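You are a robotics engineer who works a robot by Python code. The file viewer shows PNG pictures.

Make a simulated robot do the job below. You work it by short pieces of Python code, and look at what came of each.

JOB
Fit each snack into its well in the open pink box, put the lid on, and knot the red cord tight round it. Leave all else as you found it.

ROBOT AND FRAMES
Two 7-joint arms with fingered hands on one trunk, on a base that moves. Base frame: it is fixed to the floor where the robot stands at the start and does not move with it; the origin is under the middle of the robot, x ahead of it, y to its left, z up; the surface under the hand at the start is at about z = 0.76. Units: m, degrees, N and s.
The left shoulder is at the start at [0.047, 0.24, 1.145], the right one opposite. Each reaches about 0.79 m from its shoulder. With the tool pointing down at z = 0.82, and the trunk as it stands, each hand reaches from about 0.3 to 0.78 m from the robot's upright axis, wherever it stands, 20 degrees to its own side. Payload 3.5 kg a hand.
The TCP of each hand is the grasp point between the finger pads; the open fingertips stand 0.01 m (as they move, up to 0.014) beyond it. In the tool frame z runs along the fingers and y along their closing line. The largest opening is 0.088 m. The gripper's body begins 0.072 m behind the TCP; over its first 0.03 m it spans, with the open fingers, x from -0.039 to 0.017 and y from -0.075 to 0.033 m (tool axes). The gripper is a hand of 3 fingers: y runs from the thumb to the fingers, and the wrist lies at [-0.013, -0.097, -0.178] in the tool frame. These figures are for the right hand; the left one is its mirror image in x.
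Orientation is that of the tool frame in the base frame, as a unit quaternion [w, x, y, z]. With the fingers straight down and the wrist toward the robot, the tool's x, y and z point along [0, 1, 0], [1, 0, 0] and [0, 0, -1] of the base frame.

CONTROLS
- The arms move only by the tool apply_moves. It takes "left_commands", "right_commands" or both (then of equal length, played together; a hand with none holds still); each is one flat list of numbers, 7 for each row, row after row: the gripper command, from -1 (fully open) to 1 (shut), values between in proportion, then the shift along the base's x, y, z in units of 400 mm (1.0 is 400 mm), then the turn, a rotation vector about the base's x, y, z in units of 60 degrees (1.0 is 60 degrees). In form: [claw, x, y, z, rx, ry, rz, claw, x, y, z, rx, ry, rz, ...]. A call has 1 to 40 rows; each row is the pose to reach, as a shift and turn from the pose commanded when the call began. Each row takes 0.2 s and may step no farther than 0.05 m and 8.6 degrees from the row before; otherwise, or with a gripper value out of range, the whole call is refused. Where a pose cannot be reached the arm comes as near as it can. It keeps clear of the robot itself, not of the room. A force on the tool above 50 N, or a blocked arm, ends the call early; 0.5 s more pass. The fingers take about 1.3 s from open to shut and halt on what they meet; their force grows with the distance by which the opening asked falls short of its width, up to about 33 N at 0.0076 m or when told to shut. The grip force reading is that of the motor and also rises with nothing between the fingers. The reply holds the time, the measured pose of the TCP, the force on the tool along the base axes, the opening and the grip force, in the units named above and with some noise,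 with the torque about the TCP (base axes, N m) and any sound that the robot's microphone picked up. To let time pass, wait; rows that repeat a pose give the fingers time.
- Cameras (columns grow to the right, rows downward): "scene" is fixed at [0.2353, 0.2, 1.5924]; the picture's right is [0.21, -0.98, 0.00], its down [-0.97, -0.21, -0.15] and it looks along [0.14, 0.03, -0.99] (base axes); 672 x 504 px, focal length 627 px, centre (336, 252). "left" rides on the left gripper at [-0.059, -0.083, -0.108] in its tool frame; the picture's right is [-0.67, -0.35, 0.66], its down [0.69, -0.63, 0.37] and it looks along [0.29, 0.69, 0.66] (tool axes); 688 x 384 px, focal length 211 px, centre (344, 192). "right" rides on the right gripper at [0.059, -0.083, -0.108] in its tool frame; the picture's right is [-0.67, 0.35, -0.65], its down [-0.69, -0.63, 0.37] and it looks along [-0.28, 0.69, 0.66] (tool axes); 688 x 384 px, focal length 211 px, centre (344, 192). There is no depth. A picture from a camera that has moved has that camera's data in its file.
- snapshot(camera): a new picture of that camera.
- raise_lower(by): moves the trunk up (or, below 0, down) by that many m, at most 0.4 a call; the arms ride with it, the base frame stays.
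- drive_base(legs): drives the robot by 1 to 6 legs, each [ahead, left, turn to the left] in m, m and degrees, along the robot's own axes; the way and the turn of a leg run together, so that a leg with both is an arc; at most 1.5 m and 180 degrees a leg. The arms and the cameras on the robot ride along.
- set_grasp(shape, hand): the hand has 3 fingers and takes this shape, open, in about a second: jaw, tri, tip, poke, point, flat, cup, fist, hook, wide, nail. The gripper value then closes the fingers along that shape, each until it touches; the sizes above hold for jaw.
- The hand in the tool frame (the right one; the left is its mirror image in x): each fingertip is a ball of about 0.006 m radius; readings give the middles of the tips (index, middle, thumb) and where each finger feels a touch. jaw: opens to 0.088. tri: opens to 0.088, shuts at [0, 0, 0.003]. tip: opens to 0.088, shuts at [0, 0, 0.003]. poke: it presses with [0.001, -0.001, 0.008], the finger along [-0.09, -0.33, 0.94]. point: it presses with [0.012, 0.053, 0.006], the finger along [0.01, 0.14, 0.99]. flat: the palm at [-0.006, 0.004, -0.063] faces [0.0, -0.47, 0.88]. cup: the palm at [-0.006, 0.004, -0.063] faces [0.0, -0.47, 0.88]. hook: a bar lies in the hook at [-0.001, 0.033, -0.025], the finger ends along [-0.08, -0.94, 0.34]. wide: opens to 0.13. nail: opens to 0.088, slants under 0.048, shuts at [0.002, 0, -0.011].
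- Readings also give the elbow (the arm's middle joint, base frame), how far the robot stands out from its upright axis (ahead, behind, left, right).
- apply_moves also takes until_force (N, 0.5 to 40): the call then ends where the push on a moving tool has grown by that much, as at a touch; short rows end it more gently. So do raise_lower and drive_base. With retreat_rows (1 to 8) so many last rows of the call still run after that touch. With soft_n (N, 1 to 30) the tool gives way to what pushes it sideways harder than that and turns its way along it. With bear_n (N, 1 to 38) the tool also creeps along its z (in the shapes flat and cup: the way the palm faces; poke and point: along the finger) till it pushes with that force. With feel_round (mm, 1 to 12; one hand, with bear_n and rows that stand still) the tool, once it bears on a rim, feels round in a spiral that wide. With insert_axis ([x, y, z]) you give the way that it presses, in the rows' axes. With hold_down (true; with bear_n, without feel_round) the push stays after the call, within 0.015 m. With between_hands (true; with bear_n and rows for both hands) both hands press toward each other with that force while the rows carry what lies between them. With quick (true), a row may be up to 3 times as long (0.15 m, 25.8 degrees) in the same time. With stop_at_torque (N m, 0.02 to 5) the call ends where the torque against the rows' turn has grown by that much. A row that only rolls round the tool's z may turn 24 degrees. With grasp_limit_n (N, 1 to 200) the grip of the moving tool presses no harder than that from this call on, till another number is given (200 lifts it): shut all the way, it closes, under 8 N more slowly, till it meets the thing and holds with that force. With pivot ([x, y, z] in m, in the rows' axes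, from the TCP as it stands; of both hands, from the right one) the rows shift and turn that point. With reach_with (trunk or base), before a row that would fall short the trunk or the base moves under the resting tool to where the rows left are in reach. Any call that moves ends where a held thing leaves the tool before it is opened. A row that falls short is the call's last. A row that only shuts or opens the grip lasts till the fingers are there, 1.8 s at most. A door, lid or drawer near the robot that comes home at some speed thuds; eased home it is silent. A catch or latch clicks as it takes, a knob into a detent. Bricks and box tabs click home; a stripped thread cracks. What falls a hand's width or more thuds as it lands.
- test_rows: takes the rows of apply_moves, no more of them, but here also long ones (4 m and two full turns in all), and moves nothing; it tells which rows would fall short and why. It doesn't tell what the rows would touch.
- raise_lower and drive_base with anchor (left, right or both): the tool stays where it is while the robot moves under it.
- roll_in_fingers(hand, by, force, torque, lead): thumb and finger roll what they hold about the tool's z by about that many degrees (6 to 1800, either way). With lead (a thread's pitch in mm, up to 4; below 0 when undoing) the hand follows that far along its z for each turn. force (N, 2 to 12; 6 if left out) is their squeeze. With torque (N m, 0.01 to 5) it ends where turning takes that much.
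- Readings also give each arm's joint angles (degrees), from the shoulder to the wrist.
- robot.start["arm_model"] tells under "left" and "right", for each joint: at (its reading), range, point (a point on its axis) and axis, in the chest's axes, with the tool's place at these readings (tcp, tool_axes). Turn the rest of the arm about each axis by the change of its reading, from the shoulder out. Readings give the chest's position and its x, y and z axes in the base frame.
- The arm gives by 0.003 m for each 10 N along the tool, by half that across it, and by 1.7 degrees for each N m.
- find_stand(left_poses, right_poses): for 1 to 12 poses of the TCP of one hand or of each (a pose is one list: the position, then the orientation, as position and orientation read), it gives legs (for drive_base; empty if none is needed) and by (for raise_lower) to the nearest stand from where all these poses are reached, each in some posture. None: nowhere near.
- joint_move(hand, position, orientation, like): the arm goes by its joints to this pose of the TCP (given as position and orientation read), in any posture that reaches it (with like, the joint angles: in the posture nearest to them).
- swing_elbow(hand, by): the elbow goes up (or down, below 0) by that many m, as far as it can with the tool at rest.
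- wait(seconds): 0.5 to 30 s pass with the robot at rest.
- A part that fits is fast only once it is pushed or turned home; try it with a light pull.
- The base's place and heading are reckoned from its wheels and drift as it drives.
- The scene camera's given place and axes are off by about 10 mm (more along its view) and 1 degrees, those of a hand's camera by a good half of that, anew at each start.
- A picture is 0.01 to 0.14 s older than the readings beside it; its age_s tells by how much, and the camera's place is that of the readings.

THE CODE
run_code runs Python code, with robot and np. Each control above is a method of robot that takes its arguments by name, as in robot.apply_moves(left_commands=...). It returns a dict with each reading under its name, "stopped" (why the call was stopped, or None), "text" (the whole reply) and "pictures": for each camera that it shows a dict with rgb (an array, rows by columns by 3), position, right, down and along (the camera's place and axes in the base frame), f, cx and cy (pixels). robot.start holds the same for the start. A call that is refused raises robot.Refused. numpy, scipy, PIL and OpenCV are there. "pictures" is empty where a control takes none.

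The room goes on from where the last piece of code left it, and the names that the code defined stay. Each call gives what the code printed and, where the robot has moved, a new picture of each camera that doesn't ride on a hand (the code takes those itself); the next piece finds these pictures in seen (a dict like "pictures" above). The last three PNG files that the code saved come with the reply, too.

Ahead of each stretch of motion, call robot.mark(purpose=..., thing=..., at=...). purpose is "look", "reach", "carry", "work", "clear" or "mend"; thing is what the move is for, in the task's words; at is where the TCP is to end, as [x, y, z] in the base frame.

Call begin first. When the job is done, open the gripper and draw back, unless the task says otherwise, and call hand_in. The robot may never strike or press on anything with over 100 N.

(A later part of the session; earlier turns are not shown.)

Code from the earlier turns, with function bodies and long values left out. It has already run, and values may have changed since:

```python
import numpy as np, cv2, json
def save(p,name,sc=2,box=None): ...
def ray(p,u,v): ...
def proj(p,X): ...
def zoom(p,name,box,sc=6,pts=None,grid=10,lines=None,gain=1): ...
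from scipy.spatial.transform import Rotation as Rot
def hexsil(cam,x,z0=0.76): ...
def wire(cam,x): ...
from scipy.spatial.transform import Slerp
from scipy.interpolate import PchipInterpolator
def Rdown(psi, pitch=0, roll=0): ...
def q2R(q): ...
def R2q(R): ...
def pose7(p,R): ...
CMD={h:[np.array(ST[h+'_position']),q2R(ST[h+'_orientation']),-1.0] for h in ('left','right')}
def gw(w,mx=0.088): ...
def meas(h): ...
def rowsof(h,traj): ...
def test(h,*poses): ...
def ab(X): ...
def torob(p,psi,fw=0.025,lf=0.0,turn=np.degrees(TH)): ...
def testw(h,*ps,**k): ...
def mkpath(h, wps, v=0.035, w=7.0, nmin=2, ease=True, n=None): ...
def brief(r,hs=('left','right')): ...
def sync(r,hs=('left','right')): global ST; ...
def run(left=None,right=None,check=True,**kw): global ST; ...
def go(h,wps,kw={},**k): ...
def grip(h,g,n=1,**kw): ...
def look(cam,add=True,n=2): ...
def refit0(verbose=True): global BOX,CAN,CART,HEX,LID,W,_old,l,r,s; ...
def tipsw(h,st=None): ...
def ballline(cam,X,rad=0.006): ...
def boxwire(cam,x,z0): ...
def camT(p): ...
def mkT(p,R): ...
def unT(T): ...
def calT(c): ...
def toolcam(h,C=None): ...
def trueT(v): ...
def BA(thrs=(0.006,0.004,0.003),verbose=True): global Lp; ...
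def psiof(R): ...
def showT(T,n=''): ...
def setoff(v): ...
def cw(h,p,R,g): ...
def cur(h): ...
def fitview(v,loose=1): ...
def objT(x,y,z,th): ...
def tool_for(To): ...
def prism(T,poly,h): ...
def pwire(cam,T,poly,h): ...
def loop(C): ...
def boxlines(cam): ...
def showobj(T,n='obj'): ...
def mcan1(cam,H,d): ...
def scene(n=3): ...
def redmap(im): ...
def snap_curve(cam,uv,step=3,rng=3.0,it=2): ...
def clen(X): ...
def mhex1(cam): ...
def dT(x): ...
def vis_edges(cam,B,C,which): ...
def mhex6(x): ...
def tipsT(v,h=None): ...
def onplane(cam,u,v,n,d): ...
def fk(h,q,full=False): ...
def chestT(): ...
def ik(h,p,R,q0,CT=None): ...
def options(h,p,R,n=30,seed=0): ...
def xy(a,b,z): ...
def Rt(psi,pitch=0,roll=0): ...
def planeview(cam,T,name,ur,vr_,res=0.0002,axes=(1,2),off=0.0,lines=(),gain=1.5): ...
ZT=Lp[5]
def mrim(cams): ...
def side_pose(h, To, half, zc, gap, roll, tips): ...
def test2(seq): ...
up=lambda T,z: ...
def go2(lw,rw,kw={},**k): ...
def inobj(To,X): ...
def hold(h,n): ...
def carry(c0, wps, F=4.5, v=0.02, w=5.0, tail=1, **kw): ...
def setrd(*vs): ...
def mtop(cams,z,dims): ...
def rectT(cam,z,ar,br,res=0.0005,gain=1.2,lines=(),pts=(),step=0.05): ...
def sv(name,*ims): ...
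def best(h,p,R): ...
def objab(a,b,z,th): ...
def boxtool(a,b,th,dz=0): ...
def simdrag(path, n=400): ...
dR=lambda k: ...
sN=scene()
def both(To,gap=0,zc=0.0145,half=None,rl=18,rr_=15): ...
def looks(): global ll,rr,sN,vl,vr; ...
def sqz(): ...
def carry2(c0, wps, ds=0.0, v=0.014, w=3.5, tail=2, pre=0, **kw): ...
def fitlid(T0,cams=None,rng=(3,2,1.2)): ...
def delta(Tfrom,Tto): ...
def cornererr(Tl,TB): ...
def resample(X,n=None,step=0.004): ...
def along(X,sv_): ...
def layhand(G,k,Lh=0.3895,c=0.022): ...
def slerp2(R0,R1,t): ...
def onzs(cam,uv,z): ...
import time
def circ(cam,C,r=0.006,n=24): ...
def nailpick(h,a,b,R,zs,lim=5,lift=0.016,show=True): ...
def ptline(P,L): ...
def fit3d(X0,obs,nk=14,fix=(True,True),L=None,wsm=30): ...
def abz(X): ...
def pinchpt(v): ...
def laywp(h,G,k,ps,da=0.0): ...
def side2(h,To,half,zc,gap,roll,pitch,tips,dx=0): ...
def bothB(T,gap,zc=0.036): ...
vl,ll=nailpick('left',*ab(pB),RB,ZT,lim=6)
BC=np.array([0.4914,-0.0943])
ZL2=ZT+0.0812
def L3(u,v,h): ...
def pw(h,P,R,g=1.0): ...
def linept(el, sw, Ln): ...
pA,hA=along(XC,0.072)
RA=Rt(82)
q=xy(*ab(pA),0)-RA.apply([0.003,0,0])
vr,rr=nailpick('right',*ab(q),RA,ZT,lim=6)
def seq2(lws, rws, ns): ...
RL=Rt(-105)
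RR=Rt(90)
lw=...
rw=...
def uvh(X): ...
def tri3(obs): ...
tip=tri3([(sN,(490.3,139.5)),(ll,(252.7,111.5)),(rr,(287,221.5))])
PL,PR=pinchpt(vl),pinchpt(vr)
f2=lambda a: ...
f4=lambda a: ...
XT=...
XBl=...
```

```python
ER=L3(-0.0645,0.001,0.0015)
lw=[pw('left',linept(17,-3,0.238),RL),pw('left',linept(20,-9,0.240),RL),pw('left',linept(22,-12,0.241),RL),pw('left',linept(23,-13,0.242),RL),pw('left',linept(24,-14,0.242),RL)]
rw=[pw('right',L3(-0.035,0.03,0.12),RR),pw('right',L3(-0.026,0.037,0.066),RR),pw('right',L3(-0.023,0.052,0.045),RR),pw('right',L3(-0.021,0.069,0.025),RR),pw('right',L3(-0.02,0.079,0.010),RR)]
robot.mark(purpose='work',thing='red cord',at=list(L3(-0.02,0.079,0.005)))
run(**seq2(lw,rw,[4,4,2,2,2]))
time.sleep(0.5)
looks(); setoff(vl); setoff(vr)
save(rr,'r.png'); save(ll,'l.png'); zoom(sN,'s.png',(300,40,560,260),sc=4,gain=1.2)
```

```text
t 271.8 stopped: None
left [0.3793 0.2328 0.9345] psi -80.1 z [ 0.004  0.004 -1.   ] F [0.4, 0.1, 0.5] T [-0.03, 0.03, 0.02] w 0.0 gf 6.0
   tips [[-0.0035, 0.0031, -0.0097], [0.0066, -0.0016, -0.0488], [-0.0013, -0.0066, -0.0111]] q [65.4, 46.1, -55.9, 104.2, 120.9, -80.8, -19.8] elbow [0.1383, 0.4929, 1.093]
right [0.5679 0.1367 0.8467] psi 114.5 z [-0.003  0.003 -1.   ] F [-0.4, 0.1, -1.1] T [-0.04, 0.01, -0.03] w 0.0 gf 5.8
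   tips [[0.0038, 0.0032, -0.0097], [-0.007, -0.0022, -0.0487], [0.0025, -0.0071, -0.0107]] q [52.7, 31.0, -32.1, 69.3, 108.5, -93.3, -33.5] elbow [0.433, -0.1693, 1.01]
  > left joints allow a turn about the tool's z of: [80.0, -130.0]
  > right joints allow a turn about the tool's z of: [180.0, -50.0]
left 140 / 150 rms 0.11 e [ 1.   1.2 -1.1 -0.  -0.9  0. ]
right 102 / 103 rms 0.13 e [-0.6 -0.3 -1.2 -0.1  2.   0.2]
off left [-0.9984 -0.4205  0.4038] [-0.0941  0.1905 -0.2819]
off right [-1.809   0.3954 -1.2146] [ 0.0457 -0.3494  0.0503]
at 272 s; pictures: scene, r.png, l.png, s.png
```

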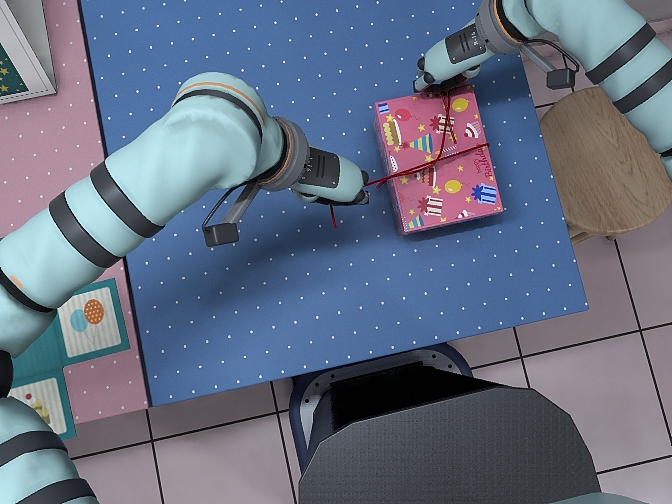

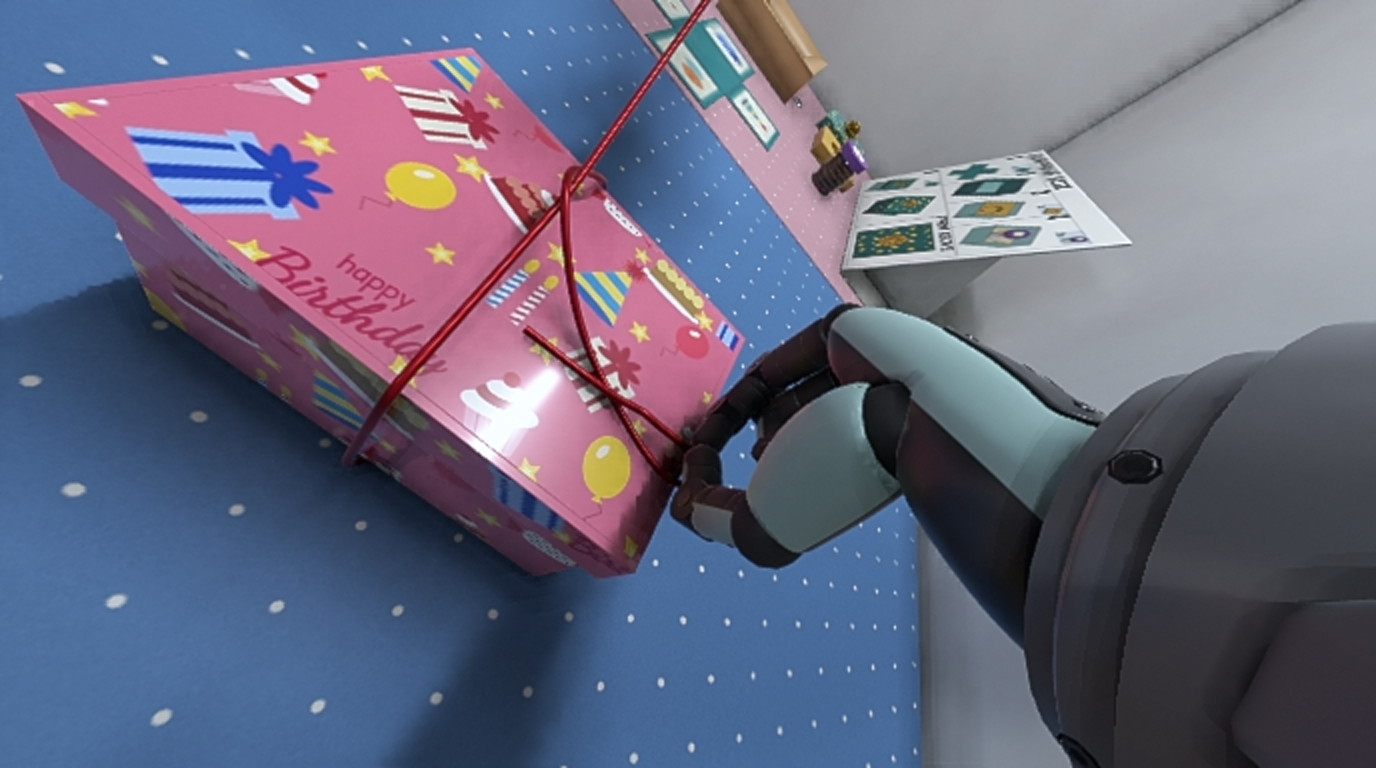

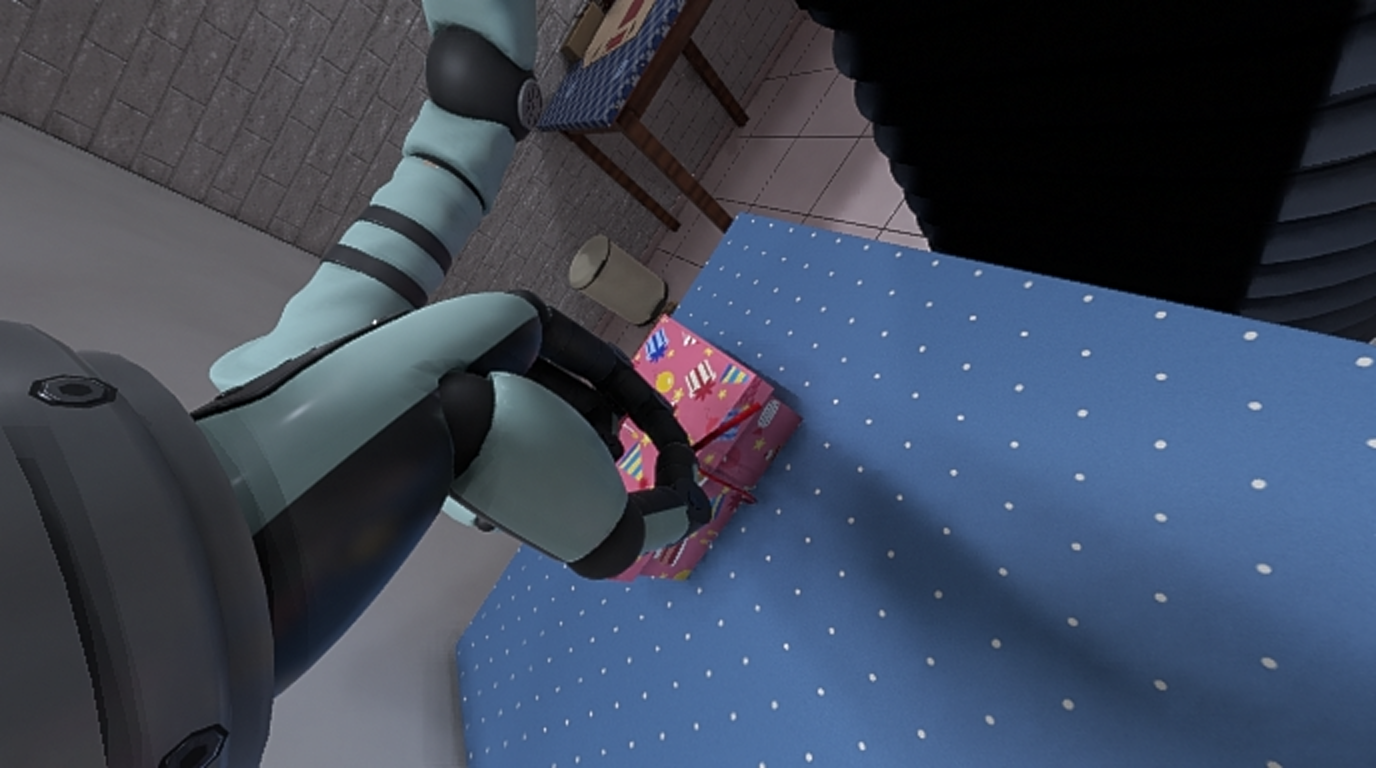

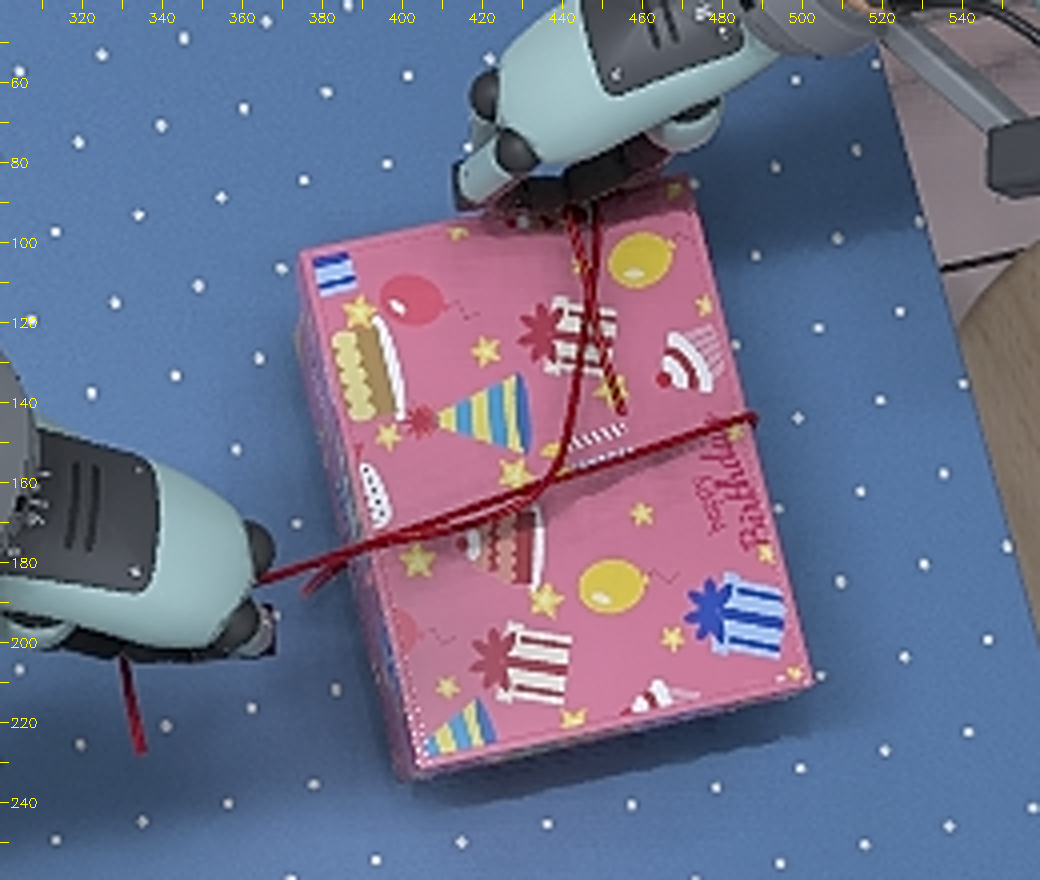

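```python
zoom(rr,'r.png',(190,60,360,260),sc=5,gain=1.1)
PL,PR=pinchpt(vl),pinchpt(vr); print(uvh(PL),uvh(PR))
tip=tri3([(sN,f4((623,413))),(rr,f2((526,330)))])
Xx=tri3([(sN,f4((553,479))),(rr,f2((566,200)))])
XBl=fit3d(np.linspace(ER,PL,10),[(sN,f4([(750,417),(700,432),(600,463),(500,498),(400,533),(300,568),(265,581)])),(rr,f2([(405,378),(450,325),(500,270),(550,212),(600,150),(650,80),(700,10)]))],nk=5,fix=(False,True),wsm=30)
print(uvh(XBl[::16]).round(4))
X0=np.array([L3(0.0645,-0.02,0.002),L3(0.03,-0.02,0.015),L3(0.0,-0.018,0.025),L3(-0.012,0.01,0.015),L3(-0.022,0.045,0.003),L3(-0.028,0.075,0.003)])
XU=fit3d(X0,[(sN,f4([(385,543),(430,533),(480,517),(520,502),(548,485),(565,450),(577,400),(586,340),(593,280),(597,220)])),(rr,f2([(604,183),(592,174),(577,171),(567,185),(565,220),(568,260),(577,310),(595,360),(625,420),(660,468)]))],nk=8,fix=(False,False),wsm=10)
print(uvh(XU[::12]).round(4))
zoom(ll,'l.png',(330,180,410,280),sc=9,gain=1.4); zoom(sN,'s.png',(365,80,495,200),sc=8,gain=1.2)
```

```text
[ 0.1492 -0.0512  0.1   ] [-0.0201  0.0773  0.0096]
res [0.2, 0.5] [-0.0244  0.0082  0.0022]
res [0.7, 1.4] [ 0.0074 -0.0126  0.0239]
rms [0.07, 0.39] len 0.2422
[[-0.0637 -0.0013  0.0006]
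 [-0.0408 -0.0049  0.0083]
 [-0.0177 -0.0087  0.0152]
 [ 0.0053 -0.0129  0.0221]
 [ 0.0279 -0.0174  0.0296]
 [ 0.0499 -0.0221  0.0386]
 [ 0.0712 -0.0271  0.0495]
 [ 0.0917 -0.0325  0.0617]
 [ 0.1116 -0.0383  0.0748]
 [ 0.1312 -0.0446  0.0881]]
rms [0.43, 0.07] len 0.1611
[[ 0.0639 -0.0171  0.0015]
 [ 0.0539 -0.018   0.0077]
 [ 0.0429 -0.0193  0.0136]
 [ 0.0315 -0.0197  0.0188]
 [ 0.0202 -0.0182  0.0227]
 [ 0.0097 -0.0137  0.0245]
 [ 0.0014 -0.0064  0.0222]
 [-0.0044  0.0031  0.0162]
 [-0.0094  0.0134  0.0106]
 [-0.0143  0.0239  0.0075]
 [-0.0189  0.0348  0.0056]
 [-0.0233  0.0462  0.0043]
 [-0.0272  0.0578  0.0041]
 [-0.0305  0.0693  0.0053]]
at 272 s; pictures: r.png, l.png, s.png
```

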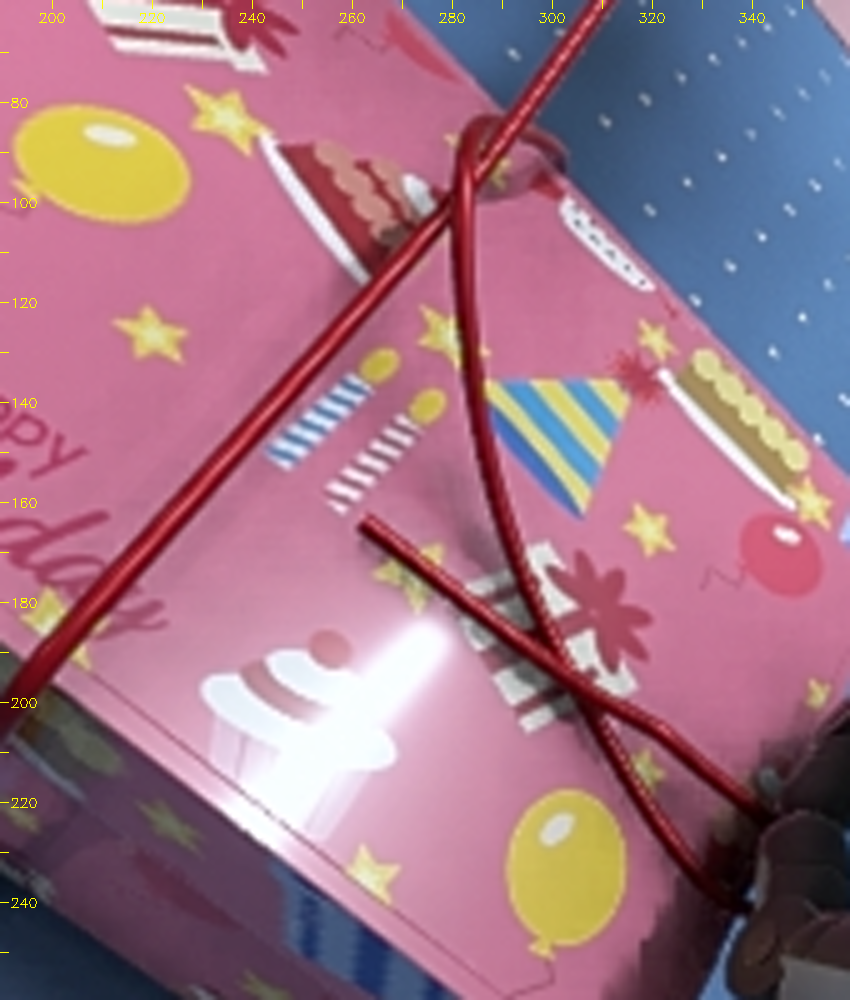

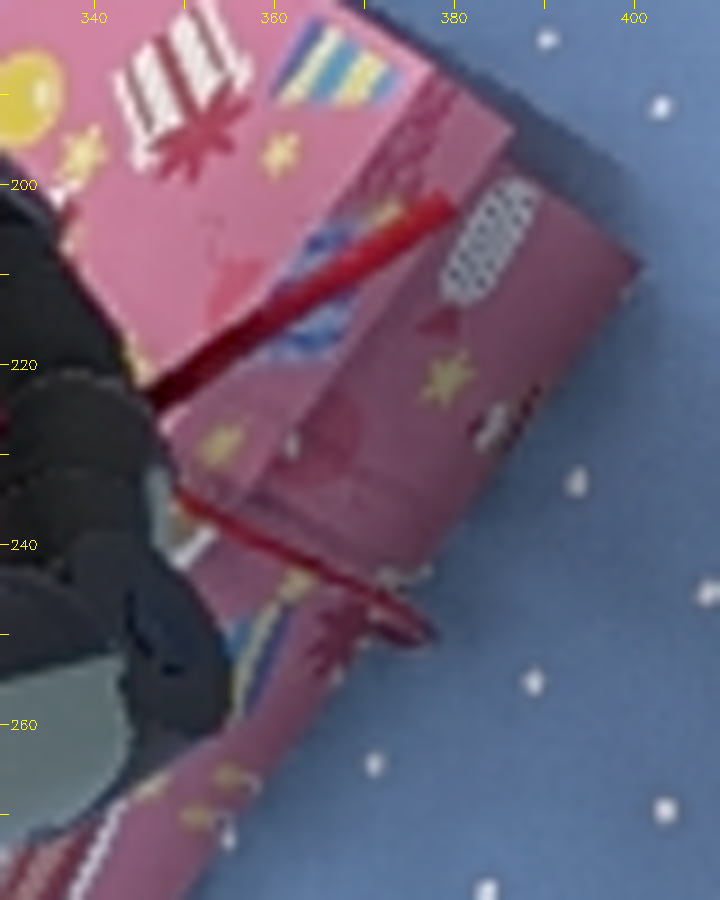

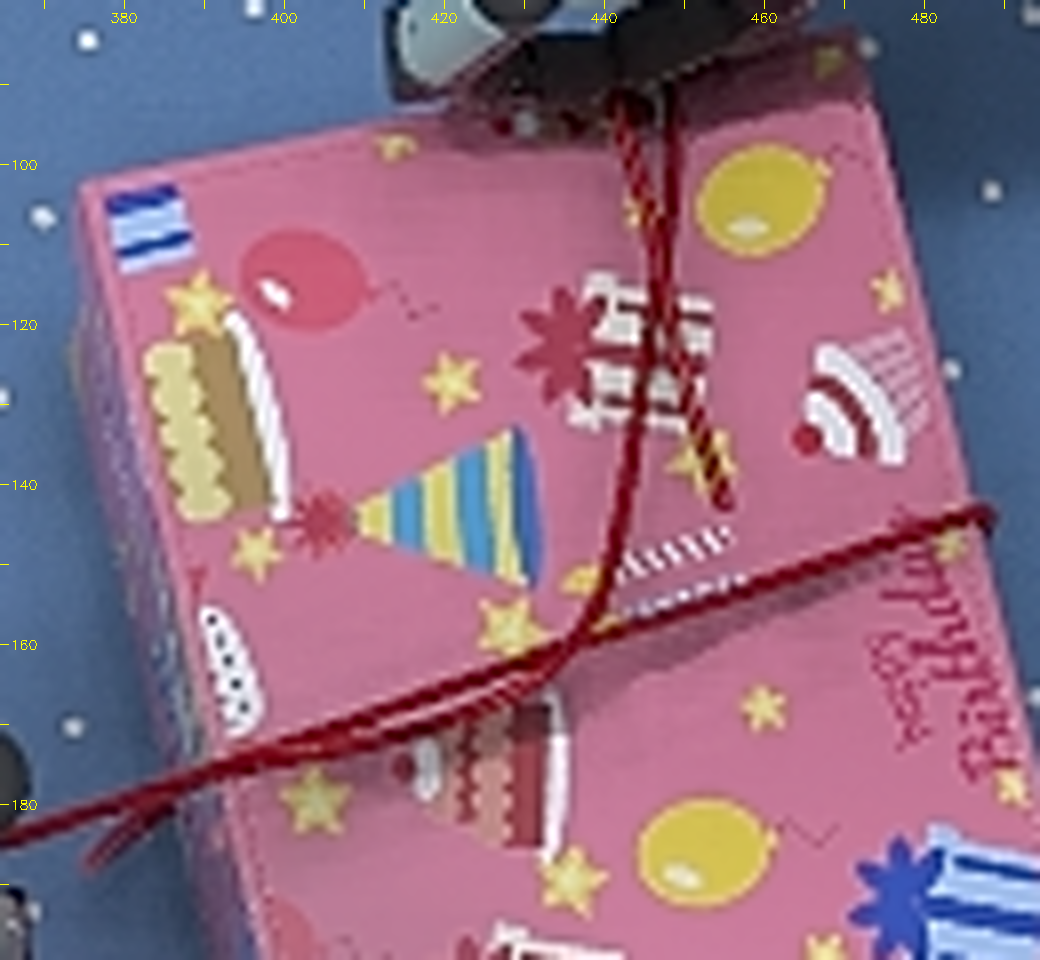

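```python
lw=[pw('left',linept(28,-13,0.2425),RL),pw('left',linept(31,-12,0.2425),RL)]
rw=[pw('right',L3(-0.0225,0.062,0.0095),RR),pw('right',L3(-0.025,0.042,0.009),RR)]
robot.mark(purpose='work',thing='red cord',at=list(L3(-0.027,0.015,0.004)))
run(**seq2(lw,rw,[4,4]))
time.sleep(0.3)
looks(); setoff(vl); setoff(vr)
PL,PR=pinchpt(vl),pinchpt(vr); print(uvh(PL),uvh(PR))
zoom(rr,'r.png',(200,80,380,290),sc=5,gain=1.1); zoom(sN,'s.png',(365,80,505,220),sc=7,gain=1.2)
```

```text
t 274.0 stopped: None
left [0.3919 0.2268 0.9633] psi -80.1 z [-0.004 -0.004 -1.   ] F [-0.1, 0.6, 0.0] T [-0.01, -0.04, -0.02] w 0.0 gf 6.1
   tips [[-0.0035, 0.0031, -0.0097], [0.0066, -0.0016, -0.0488], [-0.0013, -0.0066, -0.0111]] q [69.5, 45.2, -55.5, 102.1, 124.7, -82.7, -18.0] elbow [0.1528, 0.4892, 1.1063]
right [0.5387 0.1157 0.8461] psi 114.5 z [-0.002  0.002 -1.   ] F [-0.1, -0.4, -0.3] T [-0.01, 0.01, 0.0] w 0.0 gf 6.3
   tips [[0.0038, 0.0032, -0.0097], [-0.007, -0.0022, -0.0487], [0.0025, -0.0071, -0.0107]] q [47.1, 35.2, -32.4, 81.2, 108.1, -92.4, -28.4] elbow [0.4262, -0.2056, 0.998]
  > left joints allow a turn about the tool's z of: [70.0, -130.0]
  > right joints allow a turn about the tool's z of: [160.0, -200.0]
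left 143 / 153 rms 0.10 e [ 0.5  1.6  0.6  1.8 -0.   1.7]
right 111 / 112 rms 0.15 e [-2.1  0.9 -1.4 -1.2  1.6 -0.5]
off left [-2.0424 -0.5387  0.7172] [-0.3413  0.3499 -0.2799]
off right [-0.7899  0.2004 -0.7999] [ 0.2239 -0.3042  0.068 ]
[ 0.1395 -0.0435  0.1271] [-0.0271  0.0427  0.0096]
at 274 s; pictures: scene, r.png, s.png
```

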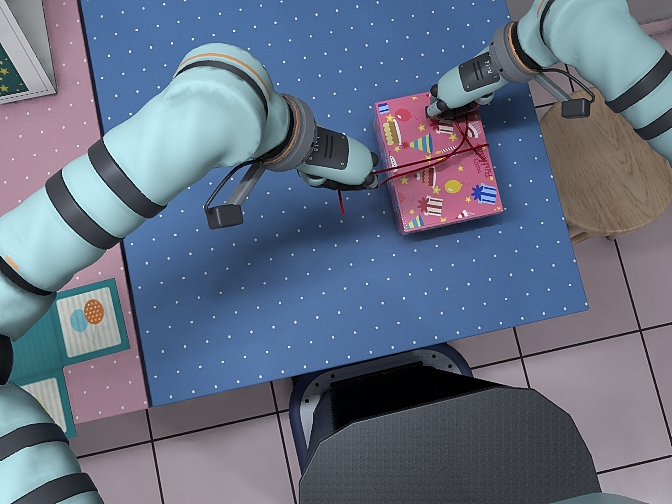

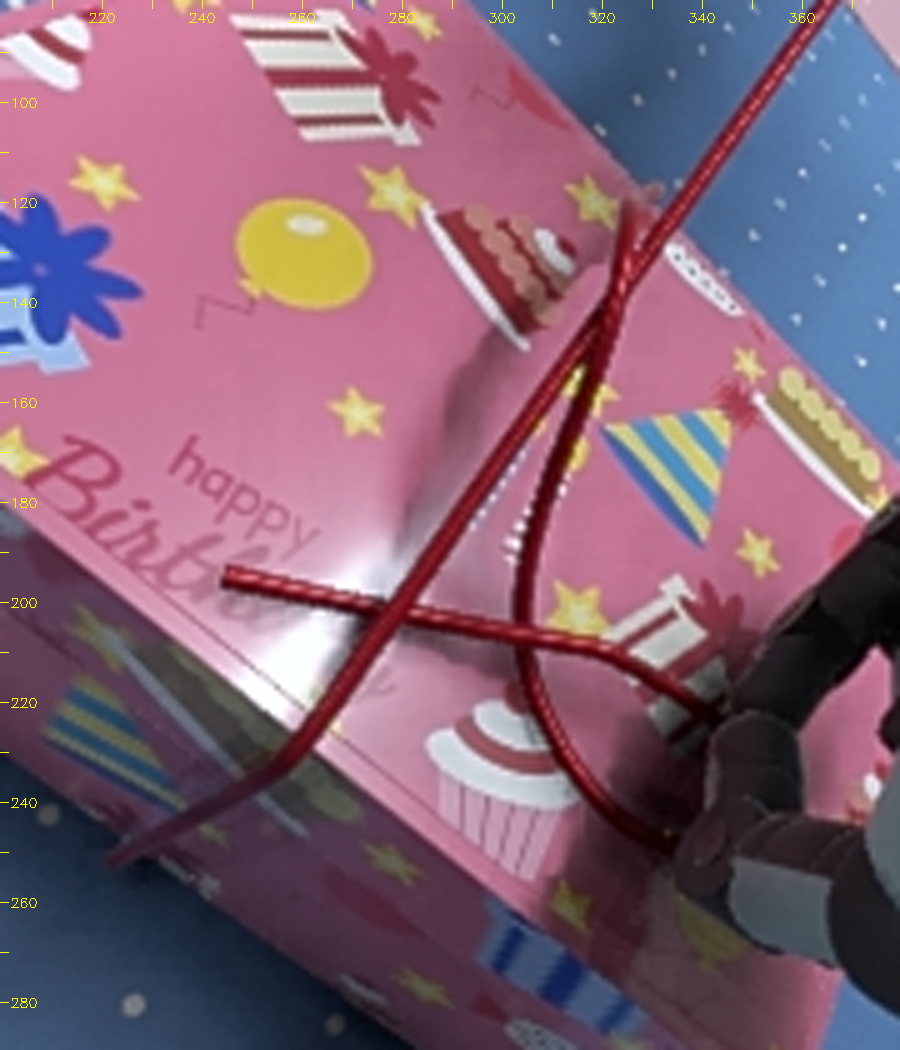

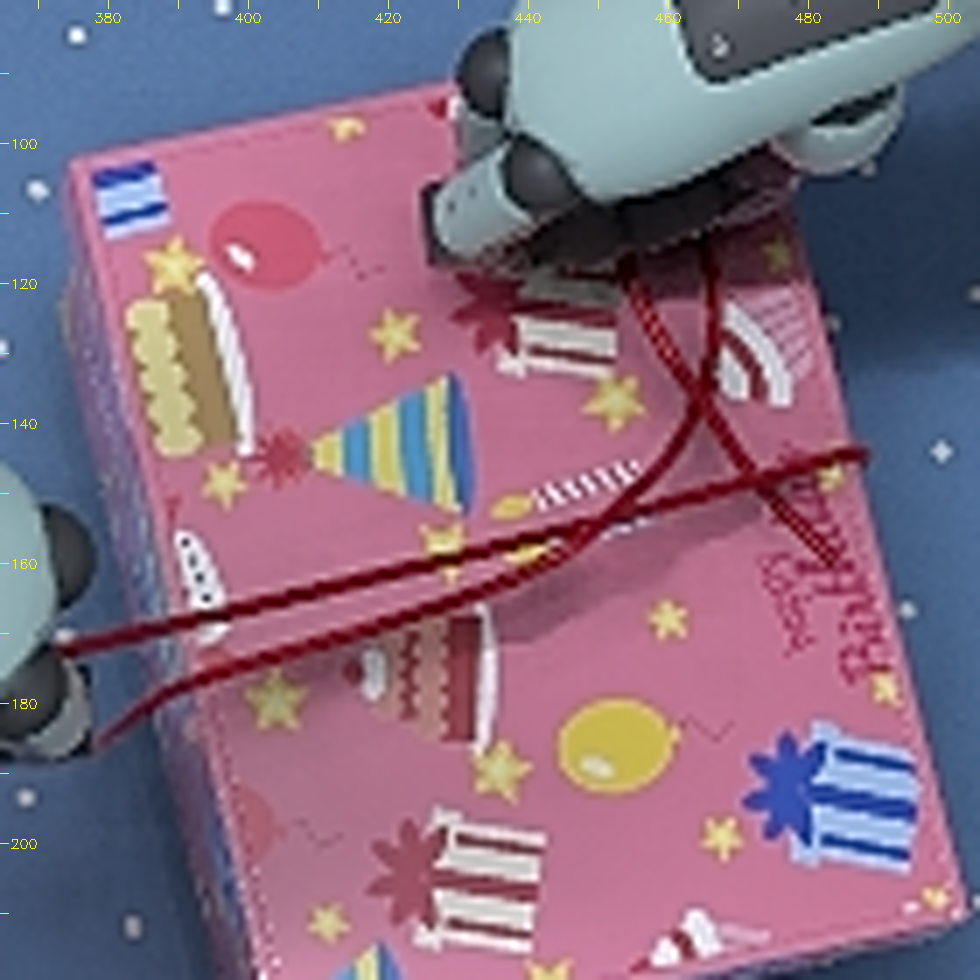

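```python
tip=tri3([(sN,(483.2,160.0)),(rr,(244.3,194.6))])
rw=[pw('right',L3(-0.019,0.036,0.0095),Rt(78)),pw('right',L3(-0.012,0.024,0.009),Rt(70))]
robot.mark(purpose='work',thing='red cord',at=list(L3(-0.012,0.024,0.004)))
run(**seq2(None,rw,[3,3]))
time.sleep(0.3)
looks(); setoff(vl); setoff(vr)
PL,PR=pinchpt(vl),pinchpt(vr); print(uvh(PL),uvh(PR))
zoom(rr,'r.png',(210,100,390,310),sc=5,gain=1.1); zoom(sN,'s.png',(365,80,505,220),sc=7,gain=1.2)
```

```text
res [0.1, 0.2] [-0.0538 -0.0206  0.0004]
t 275.4 stopped: None
right [0.5159 0.1201 0.8462] psi 94.7 z [-0.008 -0.006 -1.   ] F [-0.3, -0.1, 1.4] T [0.0, 0.01, -0.01] w 0.0 gf 6.2
   tips [[0.0038, 0.0032, -0.0097], [-0.007, -0.0022, -0.0487], [0.0025, -0.0071, -0.0107]] q [41.1, 37.6, -33.5, 95.9, 90.7, -82.1, -3.8] elbow [0.4084, -0.2296, 0.9854]
  > right joints allow a turn about the tool's z of: [120.0, -190.0]
left 146 / 157 rms 0.10 e [-0.   1.6  0.6  1.9 -0.1  1.5]
right 133 / 135 rms 0.13 e [-1.5  1.2 -1.2  1.2 -0.3 -0.4]
off left [-1.5561 -0.6876  0.732 ] [-0.3663  0.3446 -0.2793]
off right [-1.645   1.3494 -0.208 ] [-0.065  -0.0461  0.2657]
[ 0.1392 -0.0431  0.1271] [-0.0119  0.0231  0.0098]
at 275 s; pictures: scene, r.png, s.png
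```

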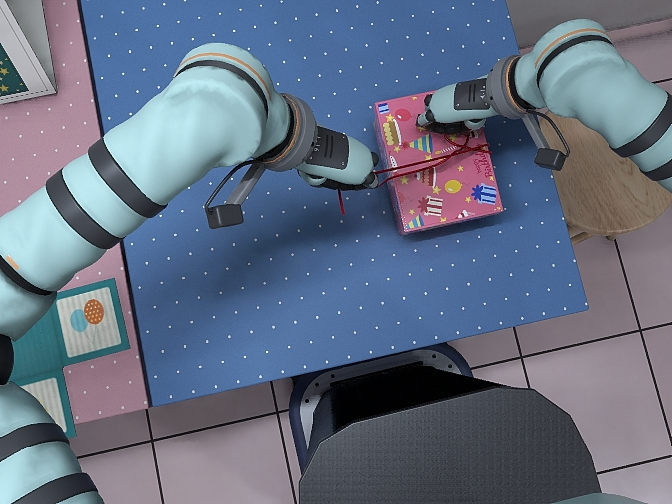

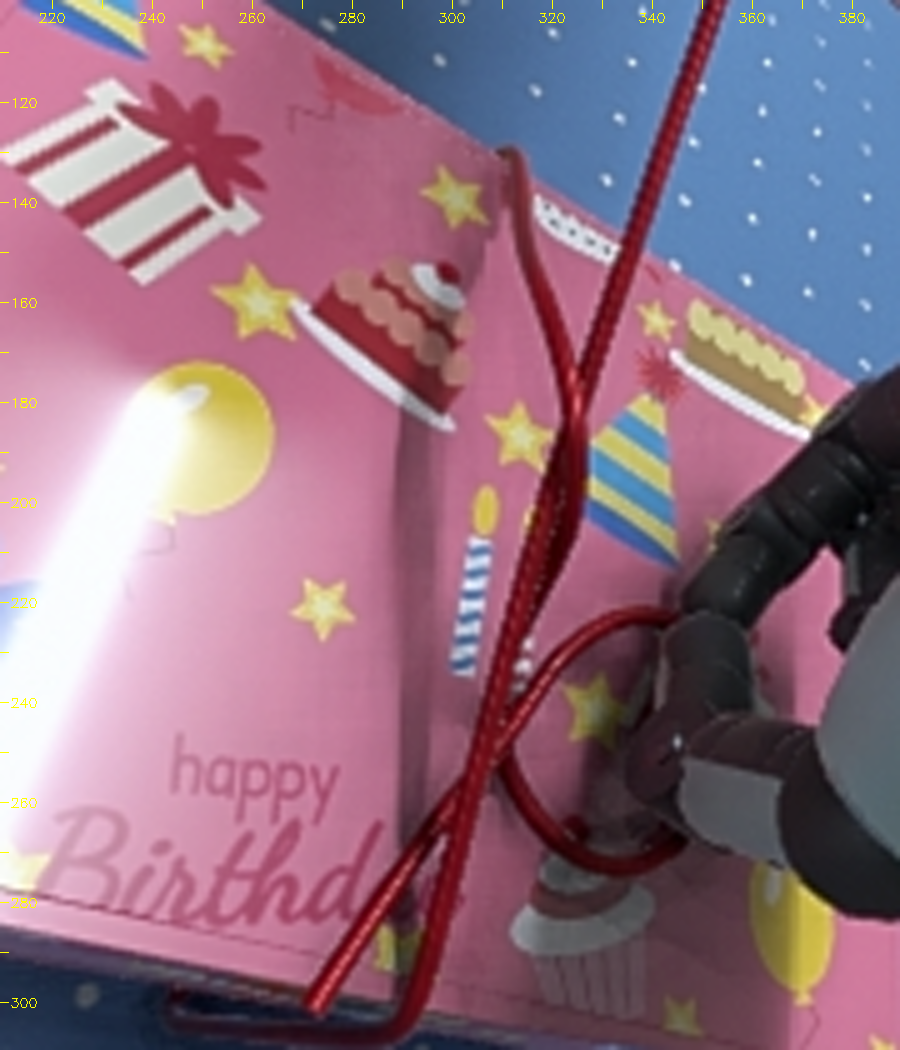

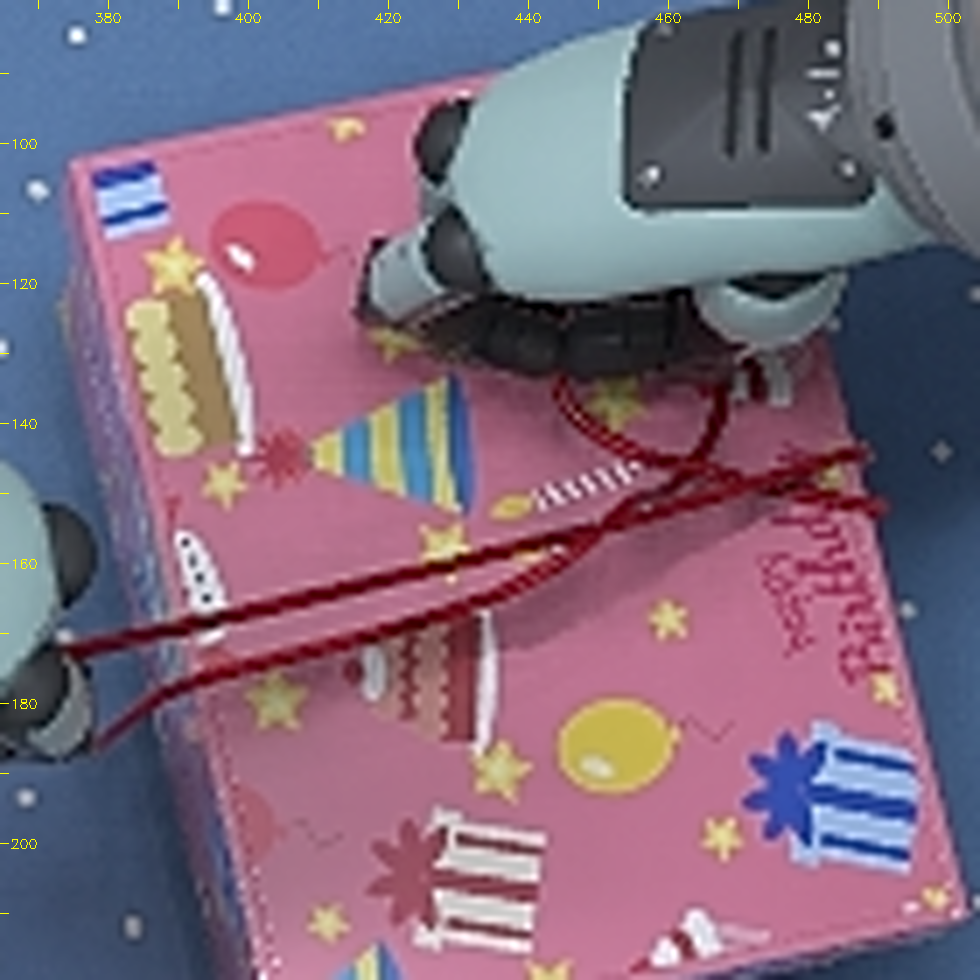

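```python
tip=tri3([(sN,(491.0,152.0)),(rr,(272.5,301.6))])
rw=[pw('right',L3(-0.022,0.017,0.0095),Rt(76)),pw('right',L3(-0.033,0.012,0.0095),Rt(84))]
robot.mark(purpose='work',thing='red cord',at=list(L3(-0.033,0.012,0.004)))
run(**seq2(None,rw,[3,3]))
time.sleep(0.3)
looks(); setoff(vl); setoff(vr)
PL,PR=pinchpt(vl),pinchpt(vr); print(uvh(PL),uvh(PR))
zoom(rr,'r.png',(230,110,410,320),sc=5,gain=1.1); zoom(sN,'s.png',(385,80,525,220),sc=7,gain=1.2)
```

```text
res [0.0, 0.0] [-0.0652 -0.013   0.0027]
t 276.9 stopped: None
right [0.5132 0.0945 0.846 ] psi 108.6 z [ 0.001  0.004 -1.   ] F [-0.4, 0.1, 0.4] T [-0.03, 0.0, -0.01] w 0.0 gf 5.9
   tips [[0.0038, 0.0032, -0.0097], [-0.007, -0.0022, -0.0487], [0.0025, -0.0071, -0.0107]] q [41.1, 40.3, -32.6, 93.6, 103.3, -87.0, -19.7] elbow [0.4114, -0.2419, 0.995]
  > right joints allow a turn about the tool's z of: [140.0, -220.0]
left 142 / 153 rms 0.10 e [ 0.   1.6  0.5  2.  -0.2  1.6]
right 129 / 132 rms 0.14 e [-1.9  0.6 -0.2 -2.7  0.3  1.7]
off left [-1.4961 -0.7209  0.7566] [-0.3637  0.3299 -0.2779]
off right [-2.3649  1.2641  0.0021] [ 0.1415 -0.0913  0.0719]
[ 0.1391 -0.0431  0.1271] [-0.0342  0.011   0.0099]
at 277 s; pictures: scene, r.png, s.png
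```

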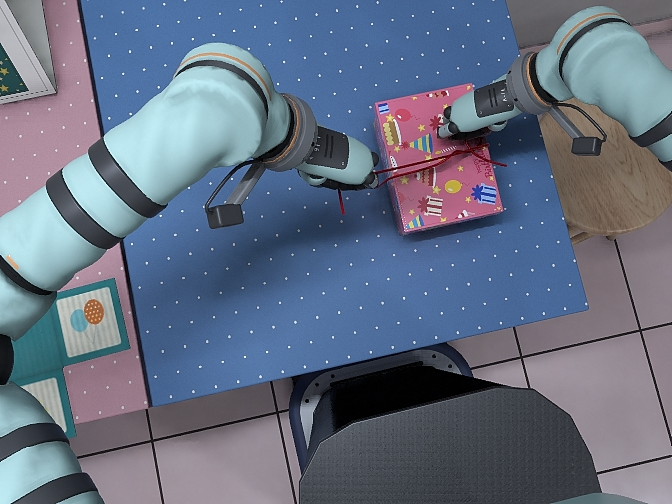

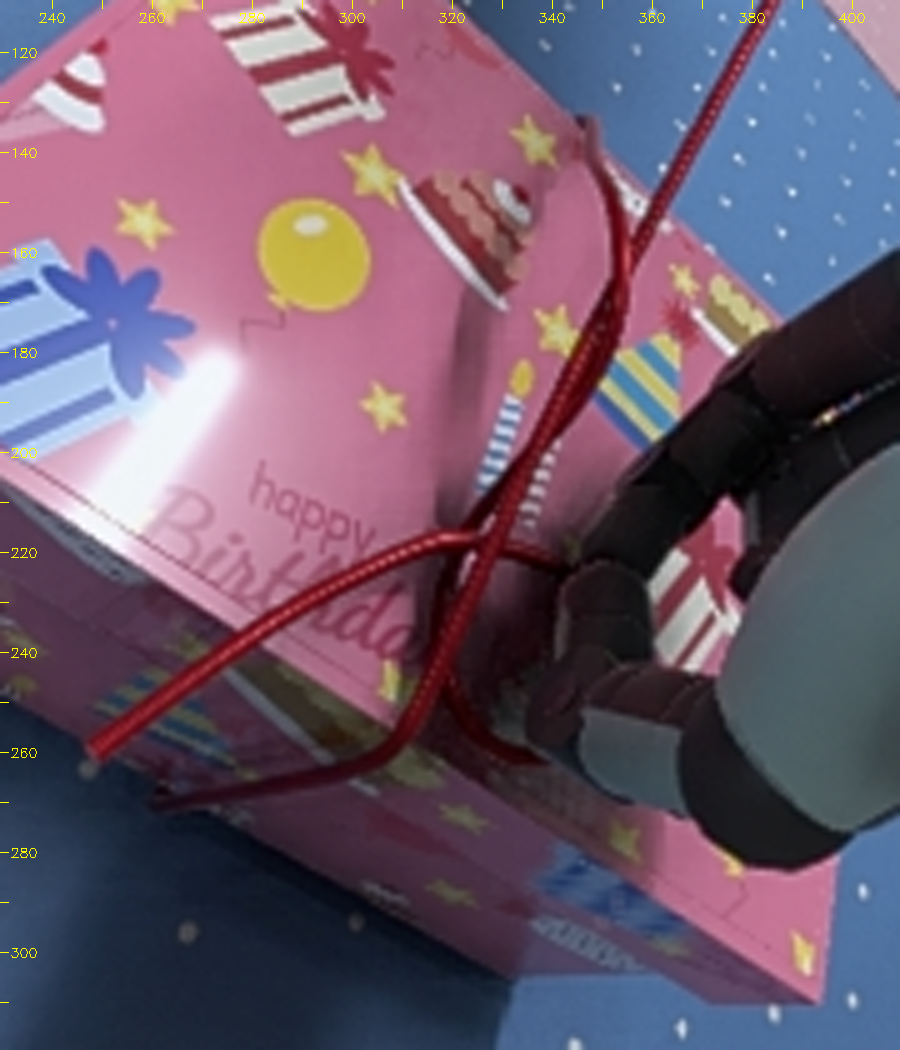

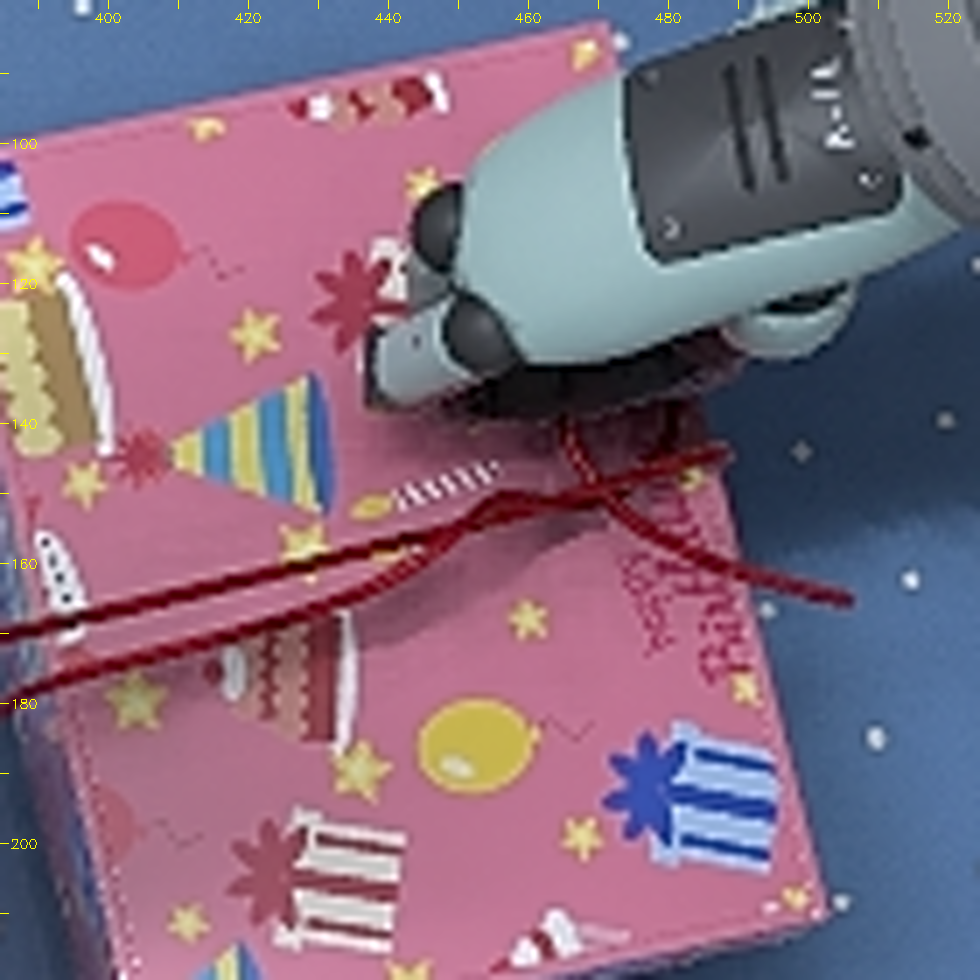

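```python
f5=lambda a,b0:np.array(a)/5+np.array(b0)-0.4; f7=lambda a,b0:np.array(a)/7+np.array(b0)-0.43
tip=tri3([(sN,f7((852,601),(385,80))),(rr,f5((94,750),(230,110)))])
XT=fit3d(np.linspace(PR,tip,10),[(sN,f7([(568,425),(578,460),(605,500),(650,535),(700,558),(770,582),(845,600)],(385,80))),(rr,f5([(565,562),(520,550),(460,538),(400,553),(320,597),(230,655),(100,746)],(230,110)))],nk=6,wsm=10)
print(uvh(XT[::14]).round(4))
```

```text
res [0.1, 0.3] [-0.0816 -0.0325 -0.0029]
rms [0.28, 0.42] len 0.0725
[[-0.0341  0.0111  0.0101]
 [-0.0347  0.0055  0.012 ]
 [-0.0359 -0.0002  0.0115]
 [-0.0381 -0.0059  0.0096]
 [-0.0414 -0.0109  0.0073]
 [-0.0458 -0.0151  0.0053]
 [-0.0513 -0.0183  0.0039]
 [-0.057  -0.021   0.0022]
 [-0.0624 -0.0236 -0.0001]
 [-0.0678 -0.0262 -0.0025]
 [-0.0733 -0.0287 -0.0039]
 [-0.0793 -0.0314 -0.0036]]
at 277 s; pictures: none, as the robot has not moved
```

```python
ER=L3(-0.0645,-0.001,0.0015)
lw=[pw('left',linept(29,-12,0.2425),RL),pw('left',linept(19,-10,0.2425),RL),pw('left',linept(9,-8,0.2425),RL)]
rw=[pw('right',L3(-0.044,0.010,0.0075),Rt(88)),pw('right',L3(-0.045,0.010,0.0062),Rt(90)),pw('right',L3(-0.045,0.010,0.0062),Rt(90))]
robot.mark(purpose='work',thing='red cord',at=list(L3(-0.045,0.010,0.002)))
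run(**seq2(lw,rw,[4,3,4]))
time.sleep(0.3)
looks(); setoff(vl); setoff(vr)
PL,PR=pinchpt(vl),pinchpt(vr); print(uvh(PL),uvh(PR))
zoom(rr,'r.png',(230,110,410,320),sc=5,gain=1.1); zoom(sN,'s.png',(385,80,525,220),sc=7,gain=1.2)
```

```text
t 279.5 stopped: None
left [0.3845 0.2603 0.8742] psi -80.1 z [-0.002 -0.    -1.   ] F [-0.3, -0.5, -0.4] T [0.0, 0.03, 0.01] w 0.0 gf 6.6
   tips [[-0.0035, 0.0031, -0.0097], [0.0066, -0.0016, -0.0488], [-0.0013, -0.0066, -0.0111]] q [58.7, 44.6, -56.0, 97.0, 118.3, -79.5, -30.4] elbow [0.1218, 0.4891, 1.0606]
right [0.5168 0.0834 0.8446] psi 114.5 z [ 0.002 -0.002 -1.   ] F [-0.5, -0.5, 0.1] T [-0.02, 0.0, 0.01] w 0.0 gf 5.8
   tips [[0.0038, 0.0032, -0.0097], [-0.007, -0.0022, -0.0487], [0.0025, -0.0071, -0.0107]] q [41.7, 41.0, -32.6, 91.1, 108.4, -90.3, -26.3] elbow [0.4176, -0.2418, 0.999]
  > left joints allow a turn about the tool's z of: [210.0, -130.0]
  > right joints allow a turn about the tool's z of: [150.0, -210.0]
left 142 / 147 rms 0.13 e [-0.1 -0.1 -0.1  2.4 -0.   0.3]
right 128 / 129 rms 0.15 e [-1.2 -0.5 -1.2 -0.3  2.1  0.1]
off left [-2.4549 -1.3006  0.3646] [-0.3723  0.3189 -0.2835]
off right [-2.236   0.5118  0.572 ] [ 0.1118 -0.3153 -0.0656]
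[ 0.1729 -0.0358  0.0394] [-0.0472  0.0096  0.007 ]
at 280 s; pictures: scene, r.png, s.png
```

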